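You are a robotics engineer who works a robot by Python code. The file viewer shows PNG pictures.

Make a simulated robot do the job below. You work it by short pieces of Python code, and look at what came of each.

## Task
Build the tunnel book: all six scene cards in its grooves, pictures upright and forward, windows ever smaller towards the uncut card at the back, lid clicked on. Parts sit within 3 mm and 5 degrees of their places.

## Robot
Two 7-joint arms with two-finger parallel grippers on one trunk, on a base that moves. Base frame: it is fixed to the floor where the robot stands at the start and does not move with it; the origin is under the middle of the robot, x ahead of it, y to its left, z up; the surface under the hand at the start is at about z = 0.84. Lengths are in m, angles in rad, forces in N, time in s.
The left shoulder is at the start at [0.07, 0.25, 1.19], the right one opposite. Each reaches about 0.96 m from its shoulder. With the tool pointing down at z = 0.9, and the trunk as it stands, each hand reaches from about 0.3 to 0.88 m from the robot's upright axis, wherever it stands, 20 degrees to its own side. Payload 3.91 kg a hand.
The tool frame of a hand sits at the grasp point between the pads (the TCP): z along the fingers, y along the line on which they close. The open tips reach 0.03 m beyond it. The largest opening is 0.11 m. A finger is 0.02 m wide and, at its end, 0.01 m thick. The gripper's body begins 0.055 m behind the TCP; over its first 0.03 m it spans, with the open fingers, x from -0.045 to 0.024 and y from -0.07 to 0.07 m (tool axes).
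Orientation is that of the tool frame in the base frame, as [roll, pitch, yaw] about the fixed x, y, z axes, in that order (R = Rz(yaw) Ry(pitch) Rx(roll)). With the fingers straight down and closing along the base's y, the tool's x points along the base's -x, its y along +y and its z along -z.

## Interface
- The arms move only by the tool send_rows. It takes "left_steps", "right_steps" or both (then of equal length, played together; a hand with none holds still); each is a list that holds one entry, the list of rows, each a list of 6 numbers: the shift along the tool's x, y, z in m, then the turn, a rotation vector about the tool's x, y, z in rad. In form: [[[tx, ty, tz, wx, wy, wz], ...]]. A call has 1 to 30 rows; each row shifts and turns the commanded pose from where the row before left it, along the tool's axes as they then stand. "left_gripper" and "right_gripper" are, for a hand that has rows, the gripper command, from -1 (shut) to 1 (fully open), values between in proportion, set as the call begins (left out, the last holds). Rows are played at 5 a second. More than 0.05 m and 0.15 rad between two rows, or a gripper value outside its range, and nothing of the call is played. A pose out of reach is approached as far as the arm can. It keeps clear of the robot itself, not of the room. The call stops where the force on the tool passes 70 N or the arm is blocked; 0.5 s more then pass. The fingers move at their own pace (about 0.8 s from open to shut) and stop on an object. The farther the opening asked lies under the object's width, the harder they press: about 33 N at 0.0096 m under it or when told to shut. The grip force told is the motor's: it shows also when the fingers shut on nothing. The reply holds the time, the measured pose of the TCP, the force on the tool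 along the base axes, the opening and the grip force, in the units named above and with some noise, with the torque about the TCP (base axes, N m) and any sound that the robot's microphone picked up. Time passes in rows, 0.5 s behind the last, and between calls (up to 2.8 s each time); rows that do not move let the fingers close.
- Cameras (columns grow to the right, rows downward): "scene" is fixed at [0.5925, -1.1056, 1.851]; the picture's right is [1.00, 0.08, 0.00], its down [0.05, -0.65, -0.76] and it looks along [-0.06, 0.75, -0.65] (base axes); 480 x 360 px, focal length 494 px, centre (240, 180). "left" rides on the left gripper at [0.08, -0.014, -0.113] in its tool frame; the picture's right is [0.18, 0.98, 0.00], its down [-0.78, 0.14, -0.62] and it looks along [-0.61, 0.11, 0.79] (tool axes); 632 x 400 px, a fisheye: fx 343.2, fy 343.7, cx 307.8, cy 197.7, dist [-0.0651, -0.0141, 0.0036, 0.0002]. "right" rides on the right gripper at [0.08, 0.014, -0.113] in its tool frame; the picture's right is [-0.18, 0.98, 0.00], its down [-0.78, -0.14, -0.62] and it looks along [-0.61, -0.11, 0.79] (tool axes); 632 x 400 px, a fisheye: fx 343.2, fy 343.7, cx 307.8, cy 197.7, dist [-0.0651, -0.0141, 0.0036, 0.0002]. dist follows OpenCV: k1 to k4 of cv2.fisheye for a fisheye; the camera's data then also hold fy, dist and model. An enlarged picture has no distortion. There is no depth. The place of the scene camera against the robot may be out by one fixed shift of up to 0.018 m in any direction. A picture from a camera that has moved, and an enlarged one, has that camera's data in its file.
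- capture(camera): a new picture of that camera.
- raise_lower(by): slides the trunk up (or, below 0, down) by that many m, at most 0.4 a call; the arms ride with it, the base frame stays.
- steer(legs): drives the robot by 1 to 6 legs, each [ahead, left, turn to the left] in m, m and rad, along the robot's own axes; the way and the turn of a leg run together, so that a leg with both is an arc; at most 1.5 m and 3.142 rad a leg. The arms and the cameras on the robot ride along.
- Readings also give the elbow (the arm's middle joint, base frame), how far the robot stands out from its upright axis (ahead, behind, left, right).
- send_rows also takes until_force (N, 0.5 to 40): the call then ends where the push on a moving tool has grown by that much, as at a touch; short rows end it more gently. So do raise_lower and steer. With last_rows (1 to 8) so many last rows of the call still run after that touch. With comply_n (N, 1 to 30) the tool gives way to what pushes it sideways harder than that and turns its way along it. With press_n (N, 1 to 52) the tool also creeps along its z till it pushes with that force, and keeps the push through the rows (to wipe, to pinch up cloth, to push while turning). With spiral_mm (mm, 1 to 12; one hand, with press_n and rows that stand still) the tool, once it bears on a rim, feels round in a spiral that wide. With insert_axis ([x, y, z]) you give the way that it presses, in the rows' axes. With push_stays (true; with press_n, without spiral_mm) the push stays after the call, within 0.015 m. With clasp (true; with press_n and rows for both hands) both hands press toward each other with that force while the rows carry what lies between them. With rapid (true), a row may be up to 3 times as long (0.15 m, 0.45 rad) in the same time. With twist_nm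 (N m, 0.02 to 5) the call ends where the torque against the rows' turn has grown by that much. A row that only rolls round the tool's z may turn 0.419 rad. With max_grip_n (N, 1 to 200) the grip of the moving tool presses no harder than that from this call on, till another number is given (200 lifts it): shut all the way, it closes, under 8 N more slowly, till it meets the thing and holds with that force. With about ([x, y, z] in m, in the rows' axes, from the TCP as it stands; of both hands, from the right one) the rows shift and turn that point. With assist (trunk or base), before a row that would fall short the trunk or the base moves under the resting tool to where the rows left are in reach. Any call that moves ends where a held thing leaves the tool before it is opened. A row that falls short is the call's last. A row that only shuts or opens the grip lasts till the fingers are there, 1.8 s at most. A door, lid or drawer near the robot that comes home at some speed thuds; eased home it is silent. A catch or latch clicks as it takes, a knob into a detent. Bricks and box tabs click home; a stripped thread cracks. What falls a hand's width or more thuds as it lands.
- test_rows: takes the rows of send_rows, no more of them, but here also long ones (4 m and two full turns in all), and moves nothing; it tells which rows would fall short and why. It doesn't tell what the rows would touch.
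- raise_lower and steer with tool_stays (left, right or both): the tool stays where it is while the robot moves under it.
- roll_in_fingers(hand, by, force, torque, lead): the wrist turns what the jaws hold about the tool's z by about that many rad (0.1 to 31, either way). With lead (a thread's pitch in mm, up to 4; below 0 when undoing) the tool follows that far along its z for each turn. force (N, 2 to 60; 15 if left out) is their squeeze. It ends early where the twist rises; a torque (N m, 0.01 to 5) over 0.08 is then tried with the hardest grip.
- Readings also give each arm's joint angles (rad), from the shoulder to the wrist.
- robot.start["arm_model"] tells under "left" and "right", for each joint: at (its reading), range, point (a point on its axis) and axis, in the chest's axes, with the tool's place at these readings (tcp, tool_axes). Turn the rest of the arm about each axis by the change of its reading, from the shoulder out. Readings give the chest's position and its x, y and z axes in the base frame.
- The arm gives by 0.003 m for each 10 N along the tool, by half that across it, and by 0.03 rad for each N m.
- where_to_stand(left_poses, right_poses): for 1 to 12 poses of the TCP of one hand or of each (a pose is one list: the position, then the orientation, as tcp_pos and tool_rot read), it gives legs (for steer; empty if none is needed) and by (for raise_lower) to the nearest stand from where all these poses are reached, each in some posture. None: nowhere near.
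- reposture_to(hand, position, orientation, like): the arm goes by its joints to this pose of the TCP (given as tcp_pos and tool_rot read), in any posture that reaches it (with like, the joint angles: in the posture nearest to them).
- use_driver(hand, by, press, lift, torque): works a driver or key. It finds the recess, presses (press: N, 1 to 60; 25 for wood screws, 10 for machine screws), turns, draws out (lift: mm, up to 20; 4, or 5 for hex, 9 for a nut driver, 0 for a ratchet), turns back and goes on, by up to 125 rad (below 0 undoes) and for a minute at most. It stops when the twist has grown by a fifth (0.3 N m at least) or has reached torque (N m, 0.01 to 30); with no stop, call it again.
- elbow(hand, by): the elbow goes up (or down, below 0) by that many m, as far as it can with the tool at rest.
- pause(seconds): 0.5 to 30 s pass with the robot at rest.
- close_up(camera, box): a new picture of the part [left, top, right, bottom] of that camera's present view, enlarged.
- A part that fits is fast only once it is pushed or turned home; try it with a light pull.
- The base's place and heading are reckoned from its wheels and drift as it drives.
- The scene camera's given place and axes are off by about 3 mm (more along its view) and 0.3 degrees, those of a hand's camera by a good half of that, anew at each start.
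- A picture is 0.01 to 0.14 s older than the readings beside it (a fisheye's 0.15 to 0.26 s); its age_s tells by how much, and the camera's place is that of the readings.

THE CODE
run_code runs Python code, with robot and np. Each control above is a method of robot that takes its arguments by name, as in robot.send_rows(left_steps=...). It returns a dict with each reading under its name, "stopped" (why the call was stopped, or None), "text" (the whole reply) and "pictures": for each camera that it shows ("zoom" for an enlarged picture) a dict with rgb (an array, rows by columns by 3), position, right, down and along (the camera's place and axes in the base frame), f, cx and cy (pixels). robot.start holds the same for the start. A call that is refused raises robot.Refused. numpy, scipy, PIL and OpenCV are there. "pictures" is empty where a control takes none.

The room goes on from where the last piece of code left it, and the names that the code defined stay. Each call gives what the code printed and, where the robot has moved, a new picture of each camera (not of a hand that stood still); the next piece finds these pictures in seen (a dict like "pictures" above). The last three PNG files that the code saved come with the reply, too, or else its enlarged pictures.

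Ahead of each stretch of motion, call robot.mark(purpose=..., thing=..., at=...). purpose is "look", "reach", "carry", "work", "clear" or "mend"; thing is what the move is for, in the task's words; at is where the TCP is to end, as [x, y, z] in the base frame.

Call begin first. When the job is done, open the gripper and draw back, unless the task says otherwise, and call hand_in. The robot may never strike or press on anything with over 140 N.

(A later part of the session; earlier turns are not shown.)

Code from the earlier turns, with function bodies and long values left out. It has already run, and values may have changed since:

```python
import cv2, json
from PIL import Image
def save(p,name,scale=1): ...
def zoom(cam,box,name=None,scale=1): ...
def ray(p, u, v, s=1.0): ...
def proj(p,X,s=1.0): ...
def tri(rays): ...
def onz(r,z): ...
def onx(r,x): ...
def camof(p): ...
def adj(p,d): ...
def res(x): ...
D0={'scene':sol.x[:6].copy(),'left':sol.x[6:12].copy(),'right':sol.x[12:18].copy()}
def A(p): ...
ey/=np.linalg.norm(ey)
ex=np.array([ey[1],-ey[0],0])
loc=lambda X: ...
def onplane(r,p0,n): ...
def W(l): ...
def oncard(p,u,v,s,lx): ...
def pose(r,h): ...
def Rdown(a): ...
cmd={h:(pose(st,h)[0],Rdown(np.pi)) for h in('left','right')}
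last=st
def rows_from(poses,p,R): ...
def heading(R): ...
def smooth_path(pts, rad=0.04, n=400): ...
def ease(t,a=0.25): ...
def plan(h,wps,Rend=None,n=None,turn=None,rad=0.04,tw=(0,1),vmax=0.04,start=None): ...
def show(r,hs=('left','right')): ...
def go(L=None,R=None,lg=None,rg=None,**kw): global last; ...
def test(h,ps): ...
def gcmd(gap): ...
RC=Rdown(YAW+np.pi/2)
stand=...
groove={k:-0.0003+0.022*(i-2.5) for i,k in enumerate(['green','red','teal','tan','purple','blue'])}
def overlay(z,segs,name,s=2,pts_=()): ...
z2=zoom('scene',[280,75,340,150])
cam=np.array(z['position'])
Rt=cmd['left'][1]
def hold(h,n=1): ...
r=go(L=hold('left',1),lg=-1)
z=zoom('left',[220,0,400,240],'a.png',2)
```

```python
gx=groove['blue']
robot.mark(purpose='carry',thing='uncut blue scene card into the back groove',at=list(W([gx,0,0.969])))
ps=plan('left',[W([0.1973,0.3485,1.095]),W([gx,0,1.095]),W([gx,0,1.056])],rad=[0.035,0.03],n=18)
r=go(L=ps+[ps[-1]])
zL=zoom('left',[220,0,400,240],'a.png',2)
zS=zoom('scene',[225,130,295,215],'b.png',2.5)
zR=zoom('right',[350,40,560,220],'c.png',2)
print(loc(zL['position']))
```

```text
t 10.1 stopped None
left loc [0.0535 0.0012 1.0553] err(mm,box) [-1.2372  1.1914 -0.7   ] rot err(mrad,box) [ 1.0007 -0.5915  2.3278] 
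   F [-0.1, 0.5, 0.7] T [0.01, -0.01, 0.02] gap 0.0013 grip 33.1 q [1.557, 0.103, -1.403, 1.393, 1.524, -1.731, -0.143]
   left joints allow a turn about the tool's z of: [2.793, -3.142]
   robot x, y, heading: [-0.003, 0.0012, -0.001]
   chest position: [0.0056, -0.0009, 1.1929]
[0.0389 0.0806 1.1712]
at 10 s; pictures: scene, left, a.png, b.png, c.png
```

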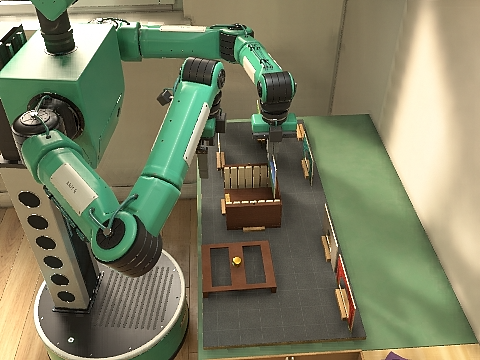

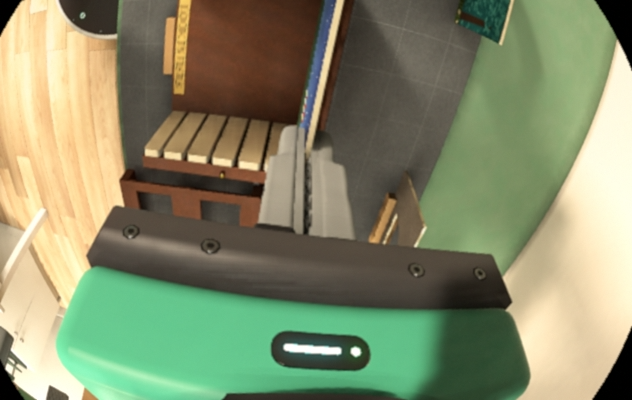

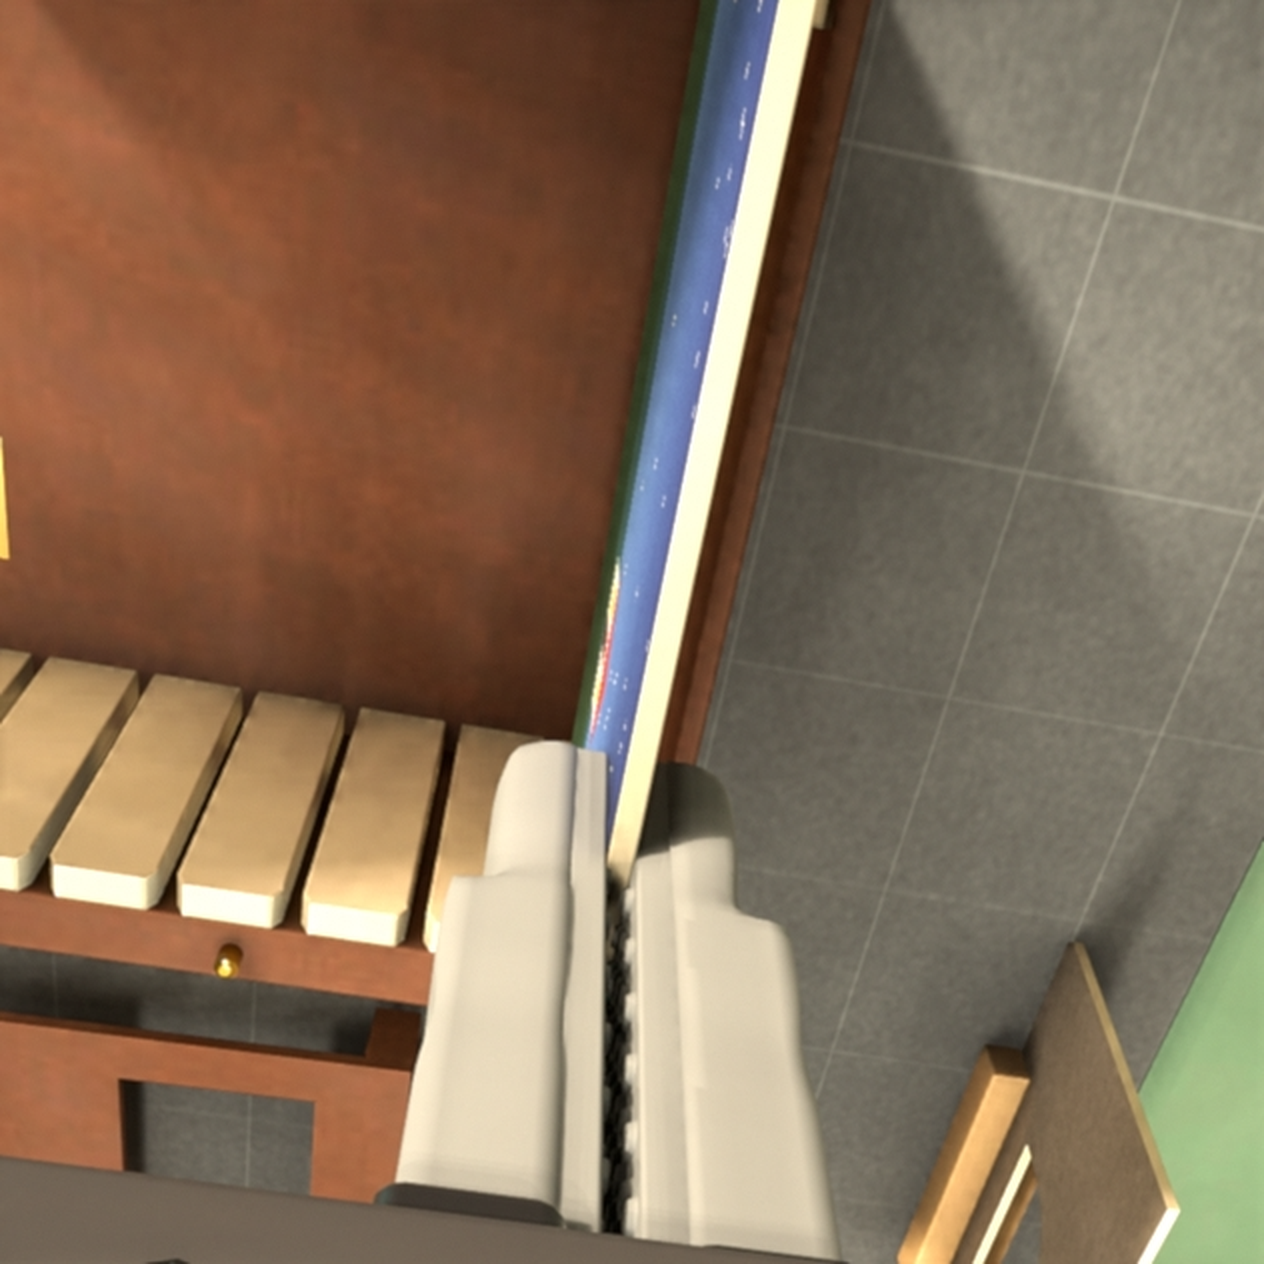

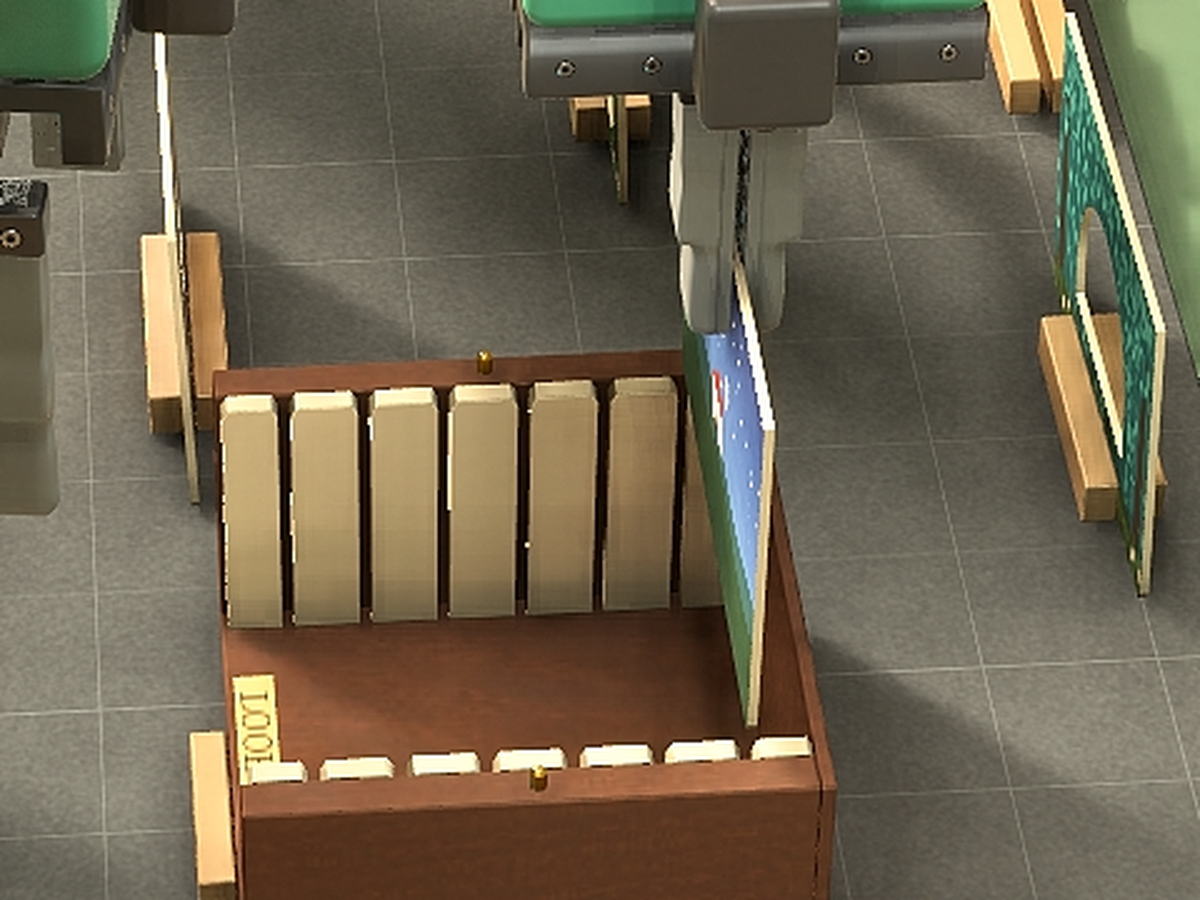

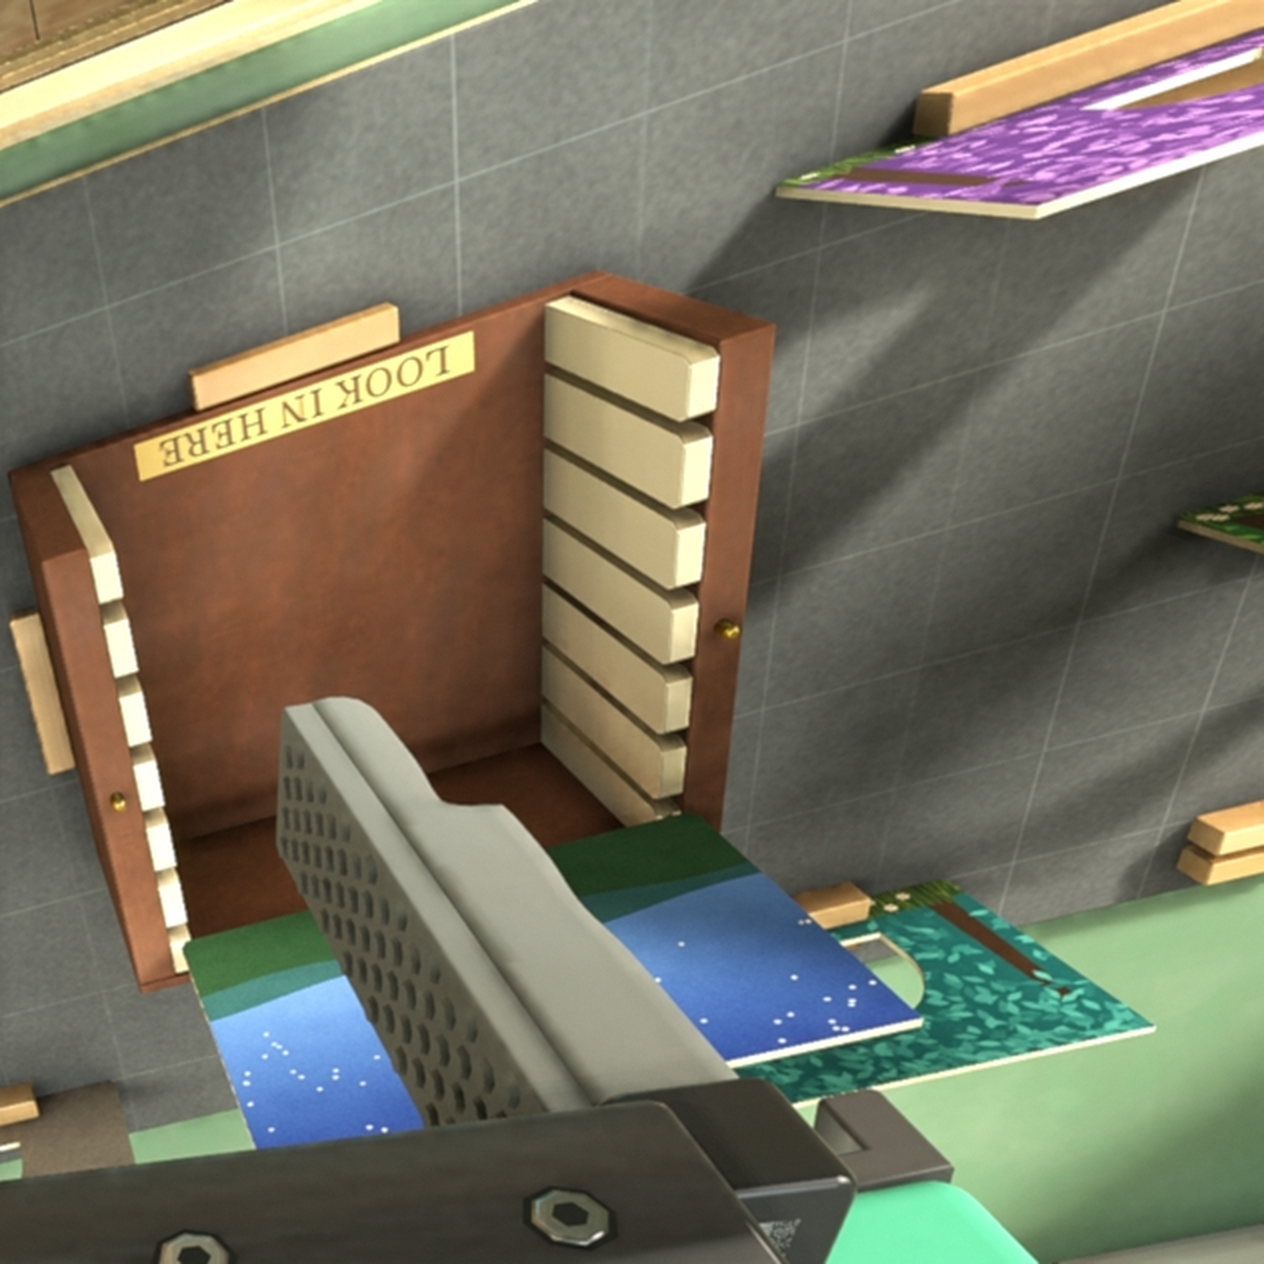

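```python
zS=zoom('scene',[245,158,295,208],'a.png',3)
zR1=zoom('right',[455,125,520,185],'b.png',2)
zL1=zoom('left',[230,0,420,60],'c.png',2)
for z in (zS,zR1,zL1): print({a:(b if a!='rgb' else b.shape) for a,b in z.items() if a in('f','cx','cy','rgb','position')})
```

```text
{'position': array([ 0.5925, -1.1056,  1.851 ]), 'f': 3560.7, 'cx': 24.0, 'cy': 158.4, 'rgb': (360, 480, 3)}
{'position': array([ 0.367 , -0.2128,  1.2794]), 'f': 2153.1, 'cx': -999.7, 'cy': 638.1, 'rgb': (632, 632, 3)}
{'position': array([0.5718, 0.0024, 1.1712]), 'f': 938.1, 'cx': 253.8, 'cy': 849.7, 'rgb': (632, 632, 3)}
at 10 s; pictures: a.png, b.png, c.png
```

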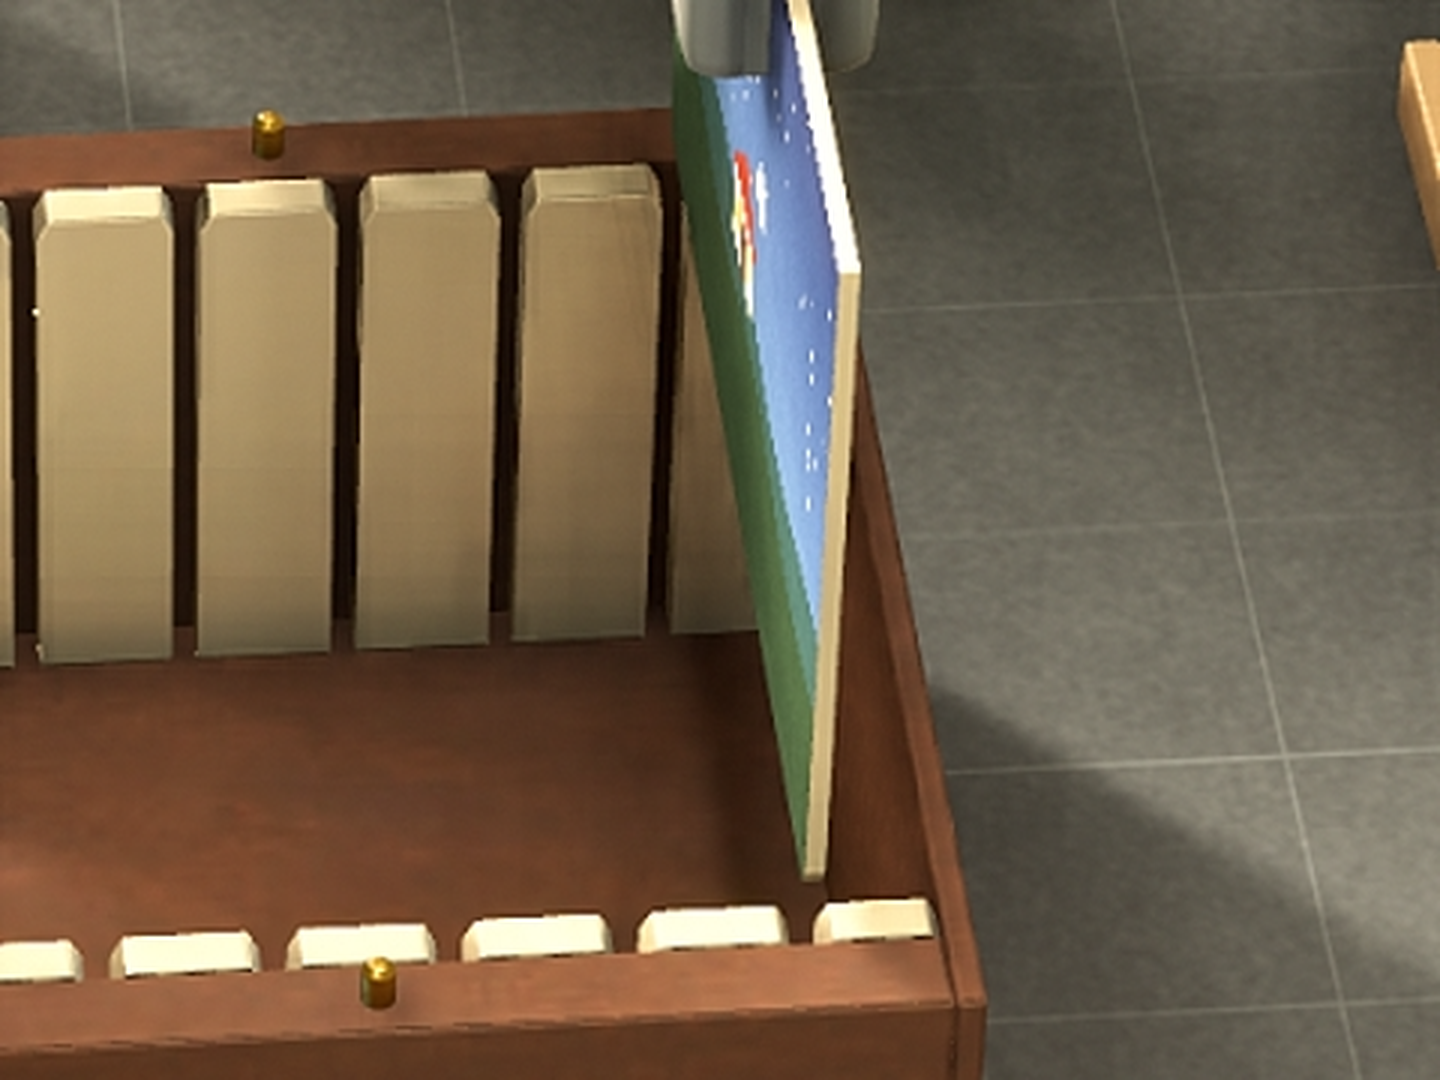

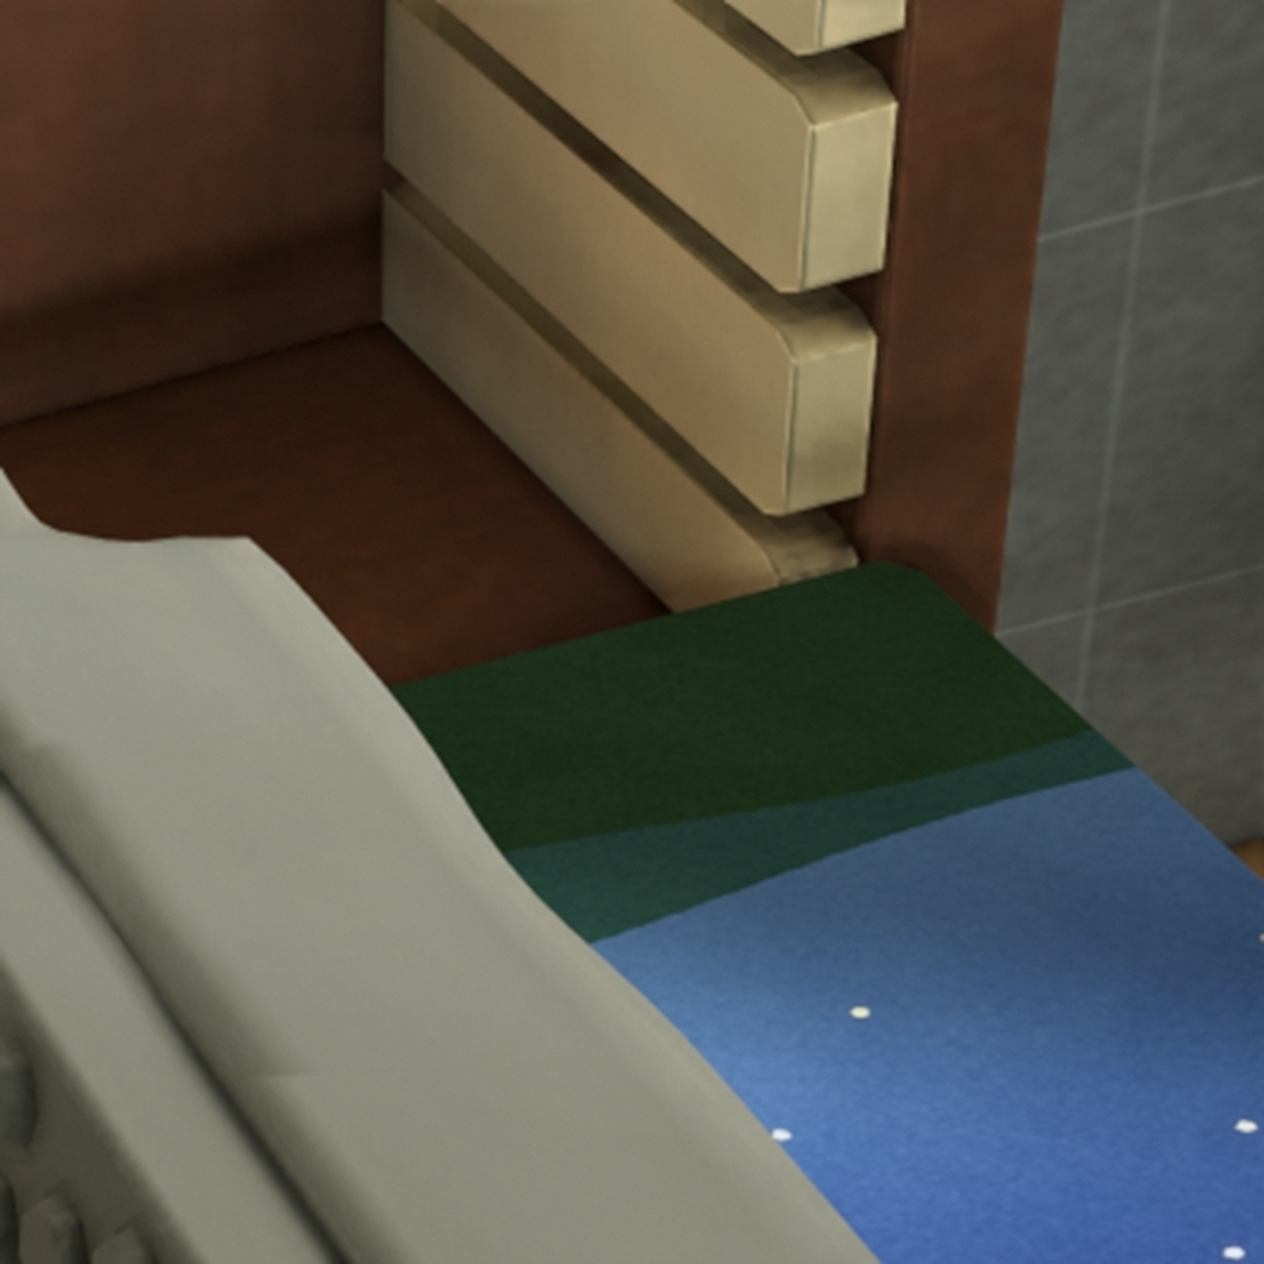

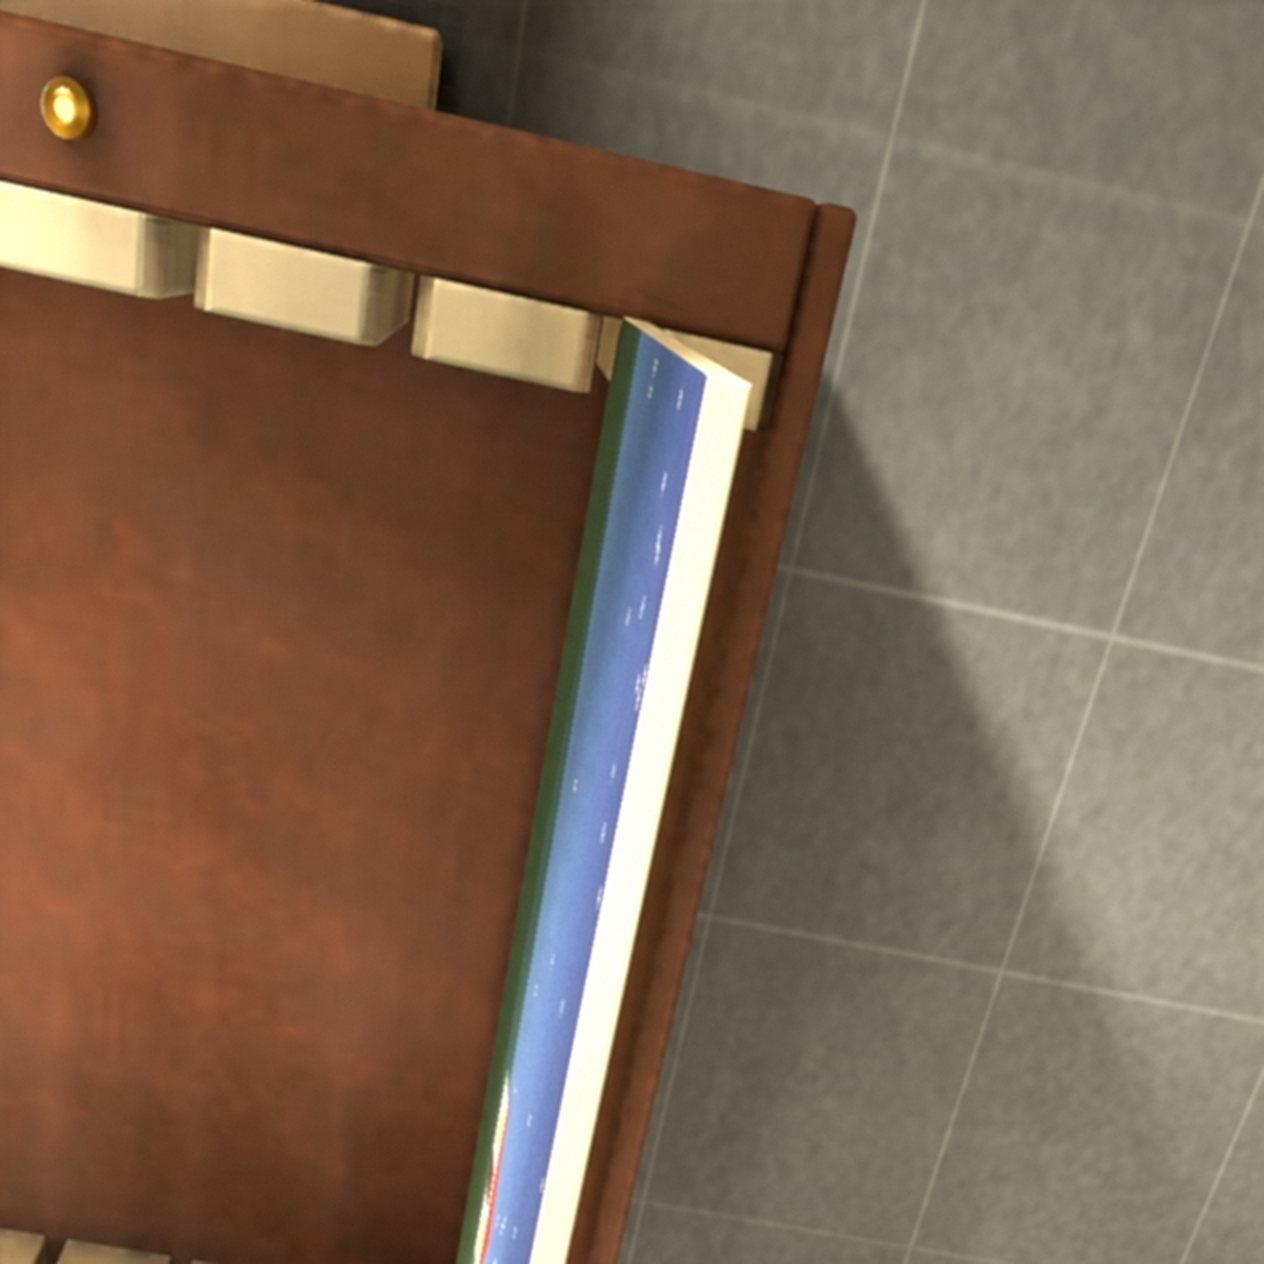

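```python
f=lambda z,u,v,zz,s=2: loc(onz(ray(z,u,v,s),zz))
zt=0.9387
print('L: ribs',[f(zL1,u,v,zt) for u,v in[(590,311),(578,390),(436,277),(424,358),(771,352),(757,428)]])
print('L: pin',f(zL1,63,104,0.946),'corner',f(zL1,856,209,zt))
print('L: card bottom front edge',[f(zL1,u,v,0.9485) for u,v in[(624,318),(610,380),(457,1262)]],'top',[f(zL1,u,v,1.0475) for u,v in[(706,374),(751,385),(531,1262),(566,1262)]])
print('L far ribs',[f(zL,u,v,zt) for u,v in[(310,902),(396,912),(310,934),(396,944),(187,887),(271,897)]],'pin',f(zL,226,966,0.946),'card',f(zL,573,740,0.9485))
S=A(zS)
print('S ribs',[f(S,u,v,zt,3) for u,v in[(778,906),(826,902),(650,909),(604,914),(645,165),(538,168)]],'card',[loc(onplane(ray(S,u,v,3),W([0,-0.0735,0]),ey)) for u,v in[(803,880),(823,880),(839,273),(860,273)]])
Rr=A(zR1)
print('R ribs',[f(Rr,u,v,zt) for u,v in[(796,360),(876,338),(864,492),(786,512)]],'card',[loc(onplane(ray(Rr,u,v,2),W([0.055,0,0]),ex)) for u,v in[(875,561),(920,571),(1262,880)]], [loc(onplane(ray(A(zR),u,v,2),W([0.055,0,0]),ex)) for u,v in[(184,950),(255,1146),(920,1020)]])
```

```text
L: ribs [array([0.048 , 0.0769, 0.9387]), array([0.0481, 0.0704, 0.9387]), array([0.0324, 0.0768, 0.9387]), array([0.0323, 0.0701, 0.9387]), array([0.0666, 0.077 , 0.9387]), array([0.0669, 0.0706, 0.9387])]
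L: pin [-0.0029  0.0831  0.946 ] corner [0.0717 0.0894 0.9387]
L: card bottom front edge [array([0.0509, 0.0771, 0.9485]), array([0.0506, 0.0721, 0.9485]), array([ 0.0513, -0.0212,  0.9485])] top [array([0.0504, 0.0771, 1.0475]), array([0.0529, 0.0771, 1.0475]), array([0.0509, 0.025 , 1.0475]), array([0.0533, 0.0255, 1.0475])]
L far ribs [array([ 0.0113, -0.0703,  0.9387]), array([ 0.0265, -0.0696,  0.9387]), array([ 0.0118, -0.0771,  0.9387]), array([ 0.0271, -0.0764,  0.9387]), array([-0.0101, -0.0712,  0.9387]), array([ 0.0045, -0.0705,  0.9387])] pin [-0.0016 -0.0816  0.946 ] card [ 0.0514 -0.0264  0.9485]
S ribs [array([ 0.0511, -0.0697,  0.9387]), array([ 0.0572, -0.0694,  0.9387]), array([ 0.0352, -0.0692,  0.9387]), array([ 0.0294, -0.0697,  0.9387]), array([0.0501, 0.077 , 0.9387]), array([0.0356, 0.0774, 0.9387])] card [array([ 0.0535, -0.0735,  0.9465]), array([ 0.056 , -0.0735,  0.9463]), array([ 0.0536, -0.0735,  1.0441]), array([ 0.0561, -0.0735,  1.044 ])]
R ribs [array([0.0383, 0.0717, 0.9387]), array([0.0383, 0.0781, 0.9387]), array([0.0537, 0.0782, 0.9387]), array([0.0536, 0.0718, 0.9387])] card [array([0.055 , 0.075 , 0.9471]), array([0.055 , 0.0772, 0.9501]), array([0.055 , 0.0772, 0.9991])] [array([ 0.055 , -0.0734,  0.9509]), array([ 0.055 , -0.0739,  1.0401]), array([0.055 , 0.0763, 1.0477])]
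at 10 s; pictures: none, as the robot has not moved
```

```python
tx,ty=gx-0.0007,-0.0013
ps=[(W([tx,ty,z]),RC) for z in (1.053,1.048,1.043,1.035,1.02,1.005,0.99,0.978,0.972,0.968,0.9655)]
r=go(L=ps,until_force=5)
print(r['text'])
zS=zoom('scene',[225,130,295,215],'b.png',2.5)
zL1=zoom('left',[230,0,420,60],'c.png',2)
```

```text
t 14.5 stopped stopped in row 11 (left hand): the force on the tool changed by as much as was asked; the commanded pose now lies on the row's line, as far along as the tool got
left loc [ 0.0523 -0.0011  0.9699] err(mm,box) [-1.6663  0.2275  4.4   ] rot err(mrad,box) [ 1.0007 -0.5915  2.3278] 
   F [-0.1, -0.8, 0.6] T [-0.02, 0.02, -0.01] gap 0.0013 grip 32.9 q [1.457, 0.106, -1.484, 1.396, 1.443, -1.623, -0.147]
   left joints allow a turn about the tool's z of: [2.793, -3.316]
   robot x, y, heading: [-0.003, 0.0012, -0.001]
   chest position: [0.0042, -0.001, 1.1887]
   stopped in row 11 (left hand): the force on the tool changed by as much as was asked; the commanded pose now lies on the row's line, as far along as the tool got
time_s: 14.5
left_tcp_pos: [0.5966, -0.0766, 0.9699]
left_tool_rot: [3.141, -0.001, 1.714]
left_ft_force: [-0.1, -0.8, 0.6]
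left_ft_torque: [-0.02, 0.02, -0.01]
left_finger_gap: 0.0013
left_gripper_force: 32.9
left_joint angles: [1.457, 0.106, -1.484, 1.396, 1.443, -1.623, -0.147]
left_elbow: [0.465, 0.2714, 1.142]
right_tcp_pos: [0.447, -0.2283, 1.166]
right_tool_rot: [-3.141, -0.002, -3.141]
right_ft_force: [-0.5, -0.5, 0.0]
right_ft_torque: [-0.03, -0.02, 0.0]
right_finger_gap: 0.1097
right_gripper_force: 0.0
right_joint angles: [1.552, 0.869, -1.037, 2.131, -1.288, 2.012, -1.819]
right_elbow: [0.3426, -0.5435, 1.1905]
left joints allow a turn about the tool's z of: [2.793, -3.316]
trunk travel left (down, up): [-0.624, 0.316]
robot x, y, heading: [-0.003, 0.0012, -0.001]
stands out: [0.656, 0.29, 0.34, 0.626]
chest position: [0.0042, -0.001, 1.1887]
chest axes: [[1.0, 0.0, -0.0041], [0.0, 1.0, 0.0013], [0.0041, -0.0013, 1.0]]
stopped in row 11 (left hand): the force on the tool changed by as much as was asked; the commanded pose now lies on the row's line, as far along as the tool got
at 15 s; pictures: scene, left, b.png, c.png
```

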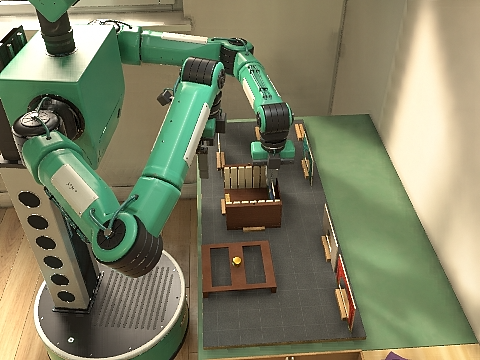

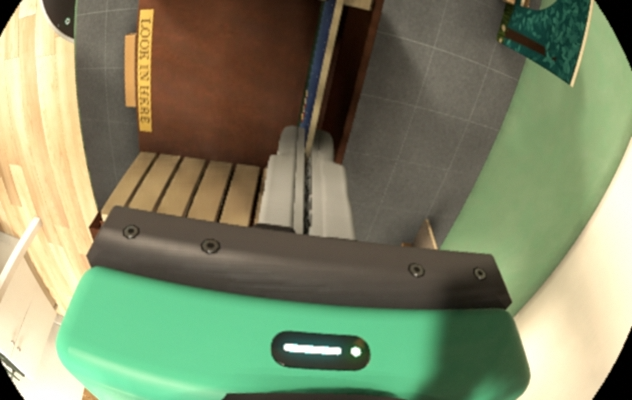

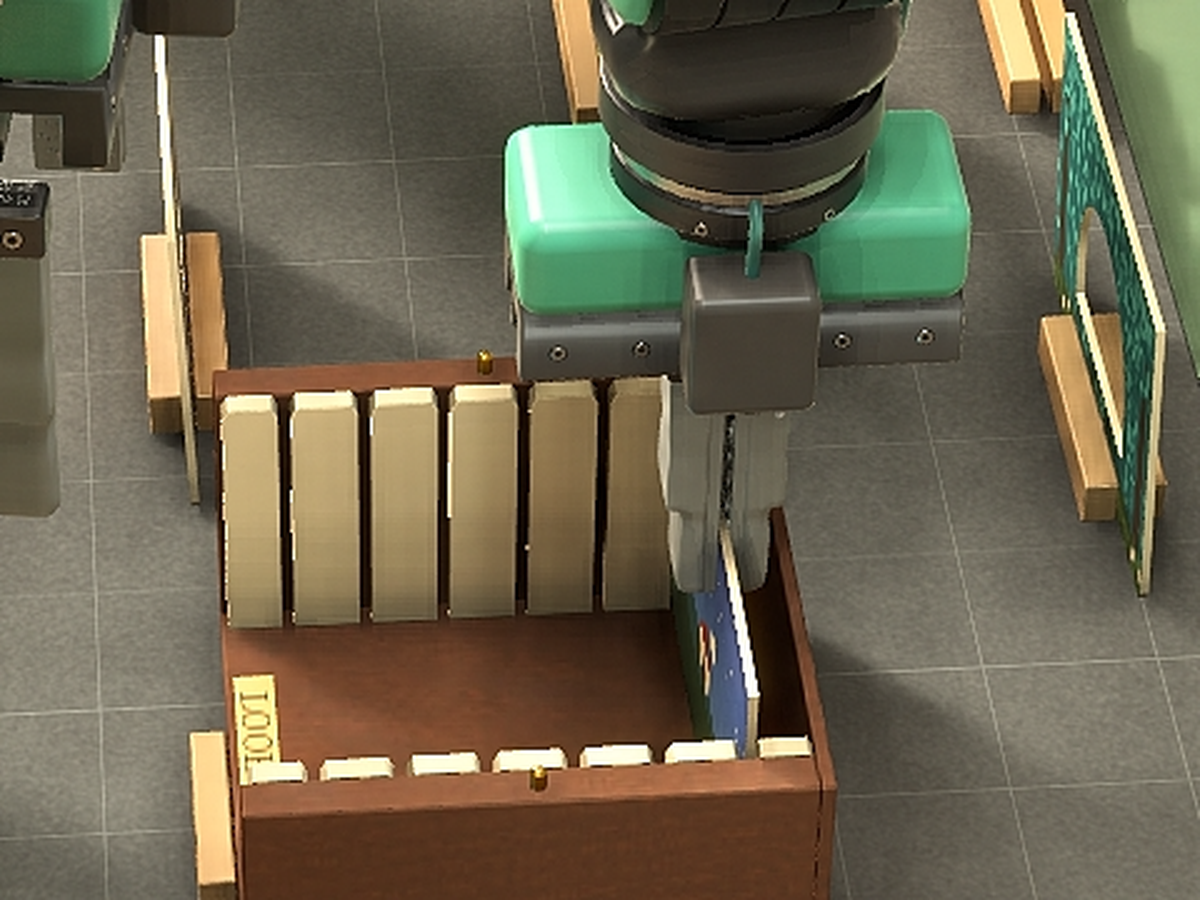

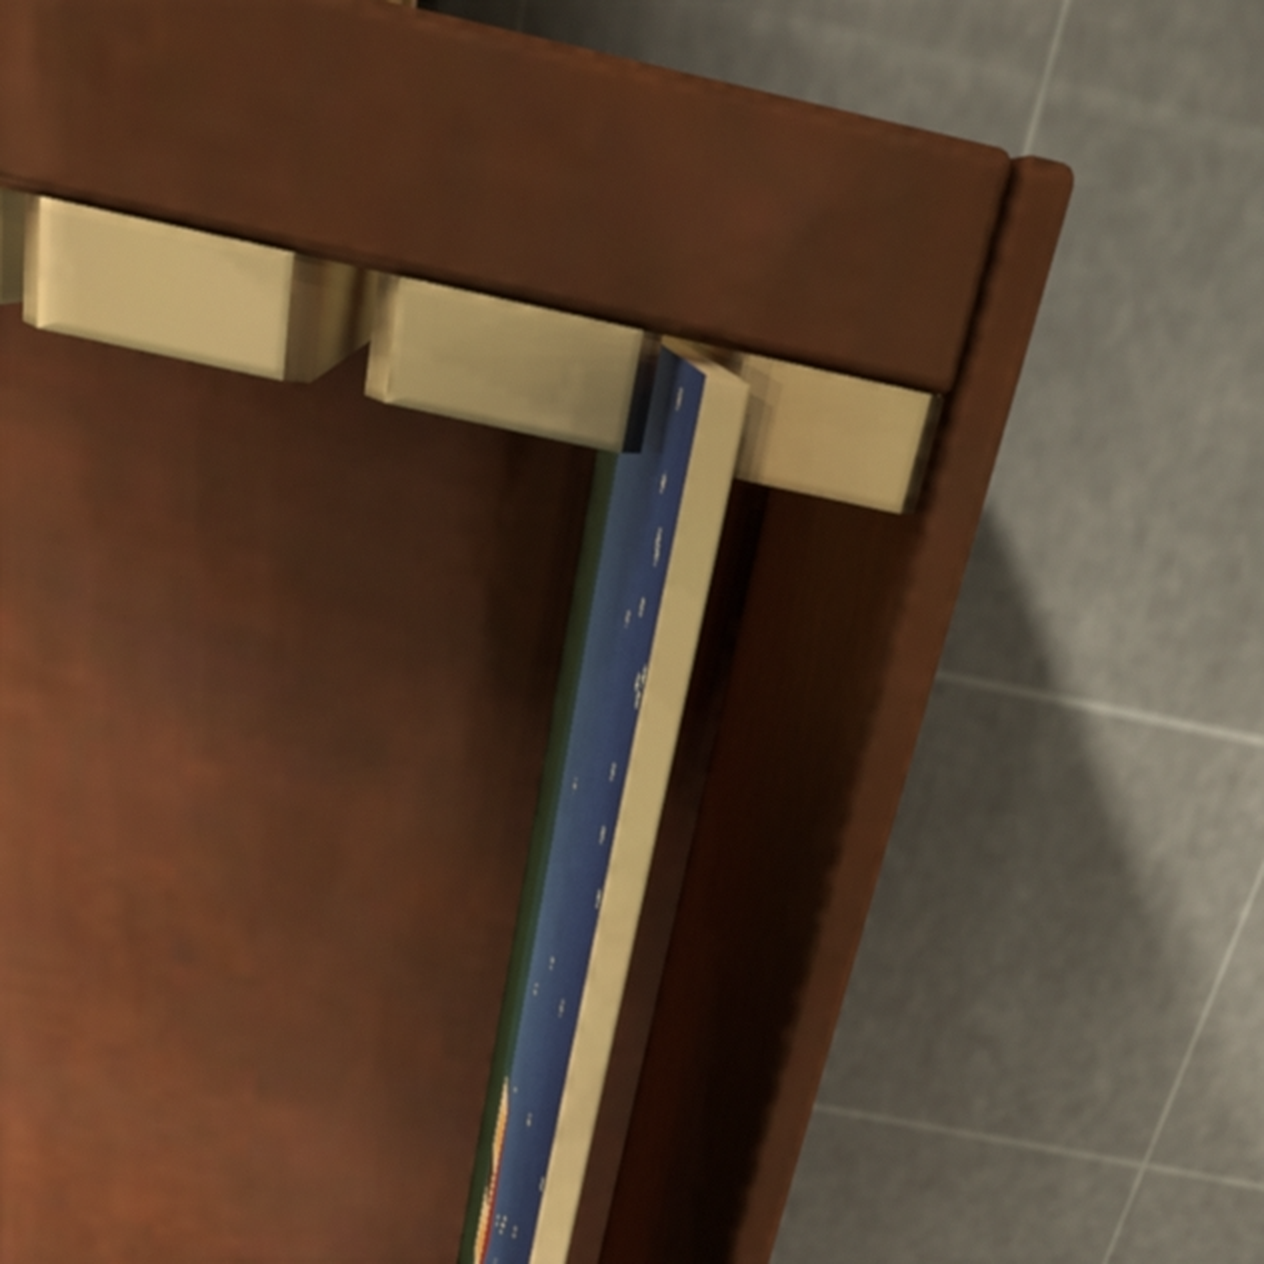

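```python
cmd['left']=(W([tx,ty,0.9695]),RC)
robot.mark(purpose='clear',thing='uncut blue scene card',at=list(W([tx,ty,1.01])))
r=go(L=hold('left',1),lg=gcmd(0.014))
px,py=-0.083,0.209
robot.mark(purpose='reach',thing='purple scene card, smallest window',at=list(W([px,py,0.960])))
r=go(L=plan('left',[W([tx,ty,1.03]),W([px,py,1.03]),W([px,py,0.998])],rad=[0.03,0.03],n=12))
zL=zoom('left',[220,0,400,240],'a.png',2)
zL1=zoom('left',[230,0,420,60],'b.png',2)
zS=zoom('scene',[225,145,295,215],'c.png',2.5)
print(loc(zL['position']))
```

```text
t 15.1 stopped None
left loc [ 0.052  -0.0005  0.9699] err(mm,box) [-1.9921  0.7787  0.4   ] rot err(mrad,box) [2.9957 2.5976 3.332 ] 
   F [-1.1, -0.3, 0.4] T [-0.09, 0.02, -0.01] gap 0.014 grip 0.0 q [1.456, 0.108, -1.482, 1.398, 1.443, -1.625, -0.148]
   left joints allow a turn about the tool's z of: [2.793, -3.316]
   robot x, y, heading: [-0.003, 0.0012, -0.001]
   chest position: [0.004, -0.0011, 1.1887]
t 18.8 stopped None
left loc [-0.086   0.2091  0.9982] err(mm,box) [-3.0214  0.1364  0.2   ] rot err(mrad,box) [2.9957 2.5976 3.332 ] 
   F [0.2, 0.6, 0.4] T [0.01, 0.03, 0.01] gap 0.0144 grip 0.1 q [1.436, 0.658, -1.407, 2.211, 1.532, -1.7, 0.113]
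   left joints allow a turn about the tool's z of: [2.967, -2.793]
   robot x, y, heading: [-0.003, 0.0012, -0.001]
   chest position: [0.0041, -0.0003, 1.1845]
[-0.0987  0.2898  1.1135]
at 19 s; pictures: scene, left, a.png, b.png, c.png
```

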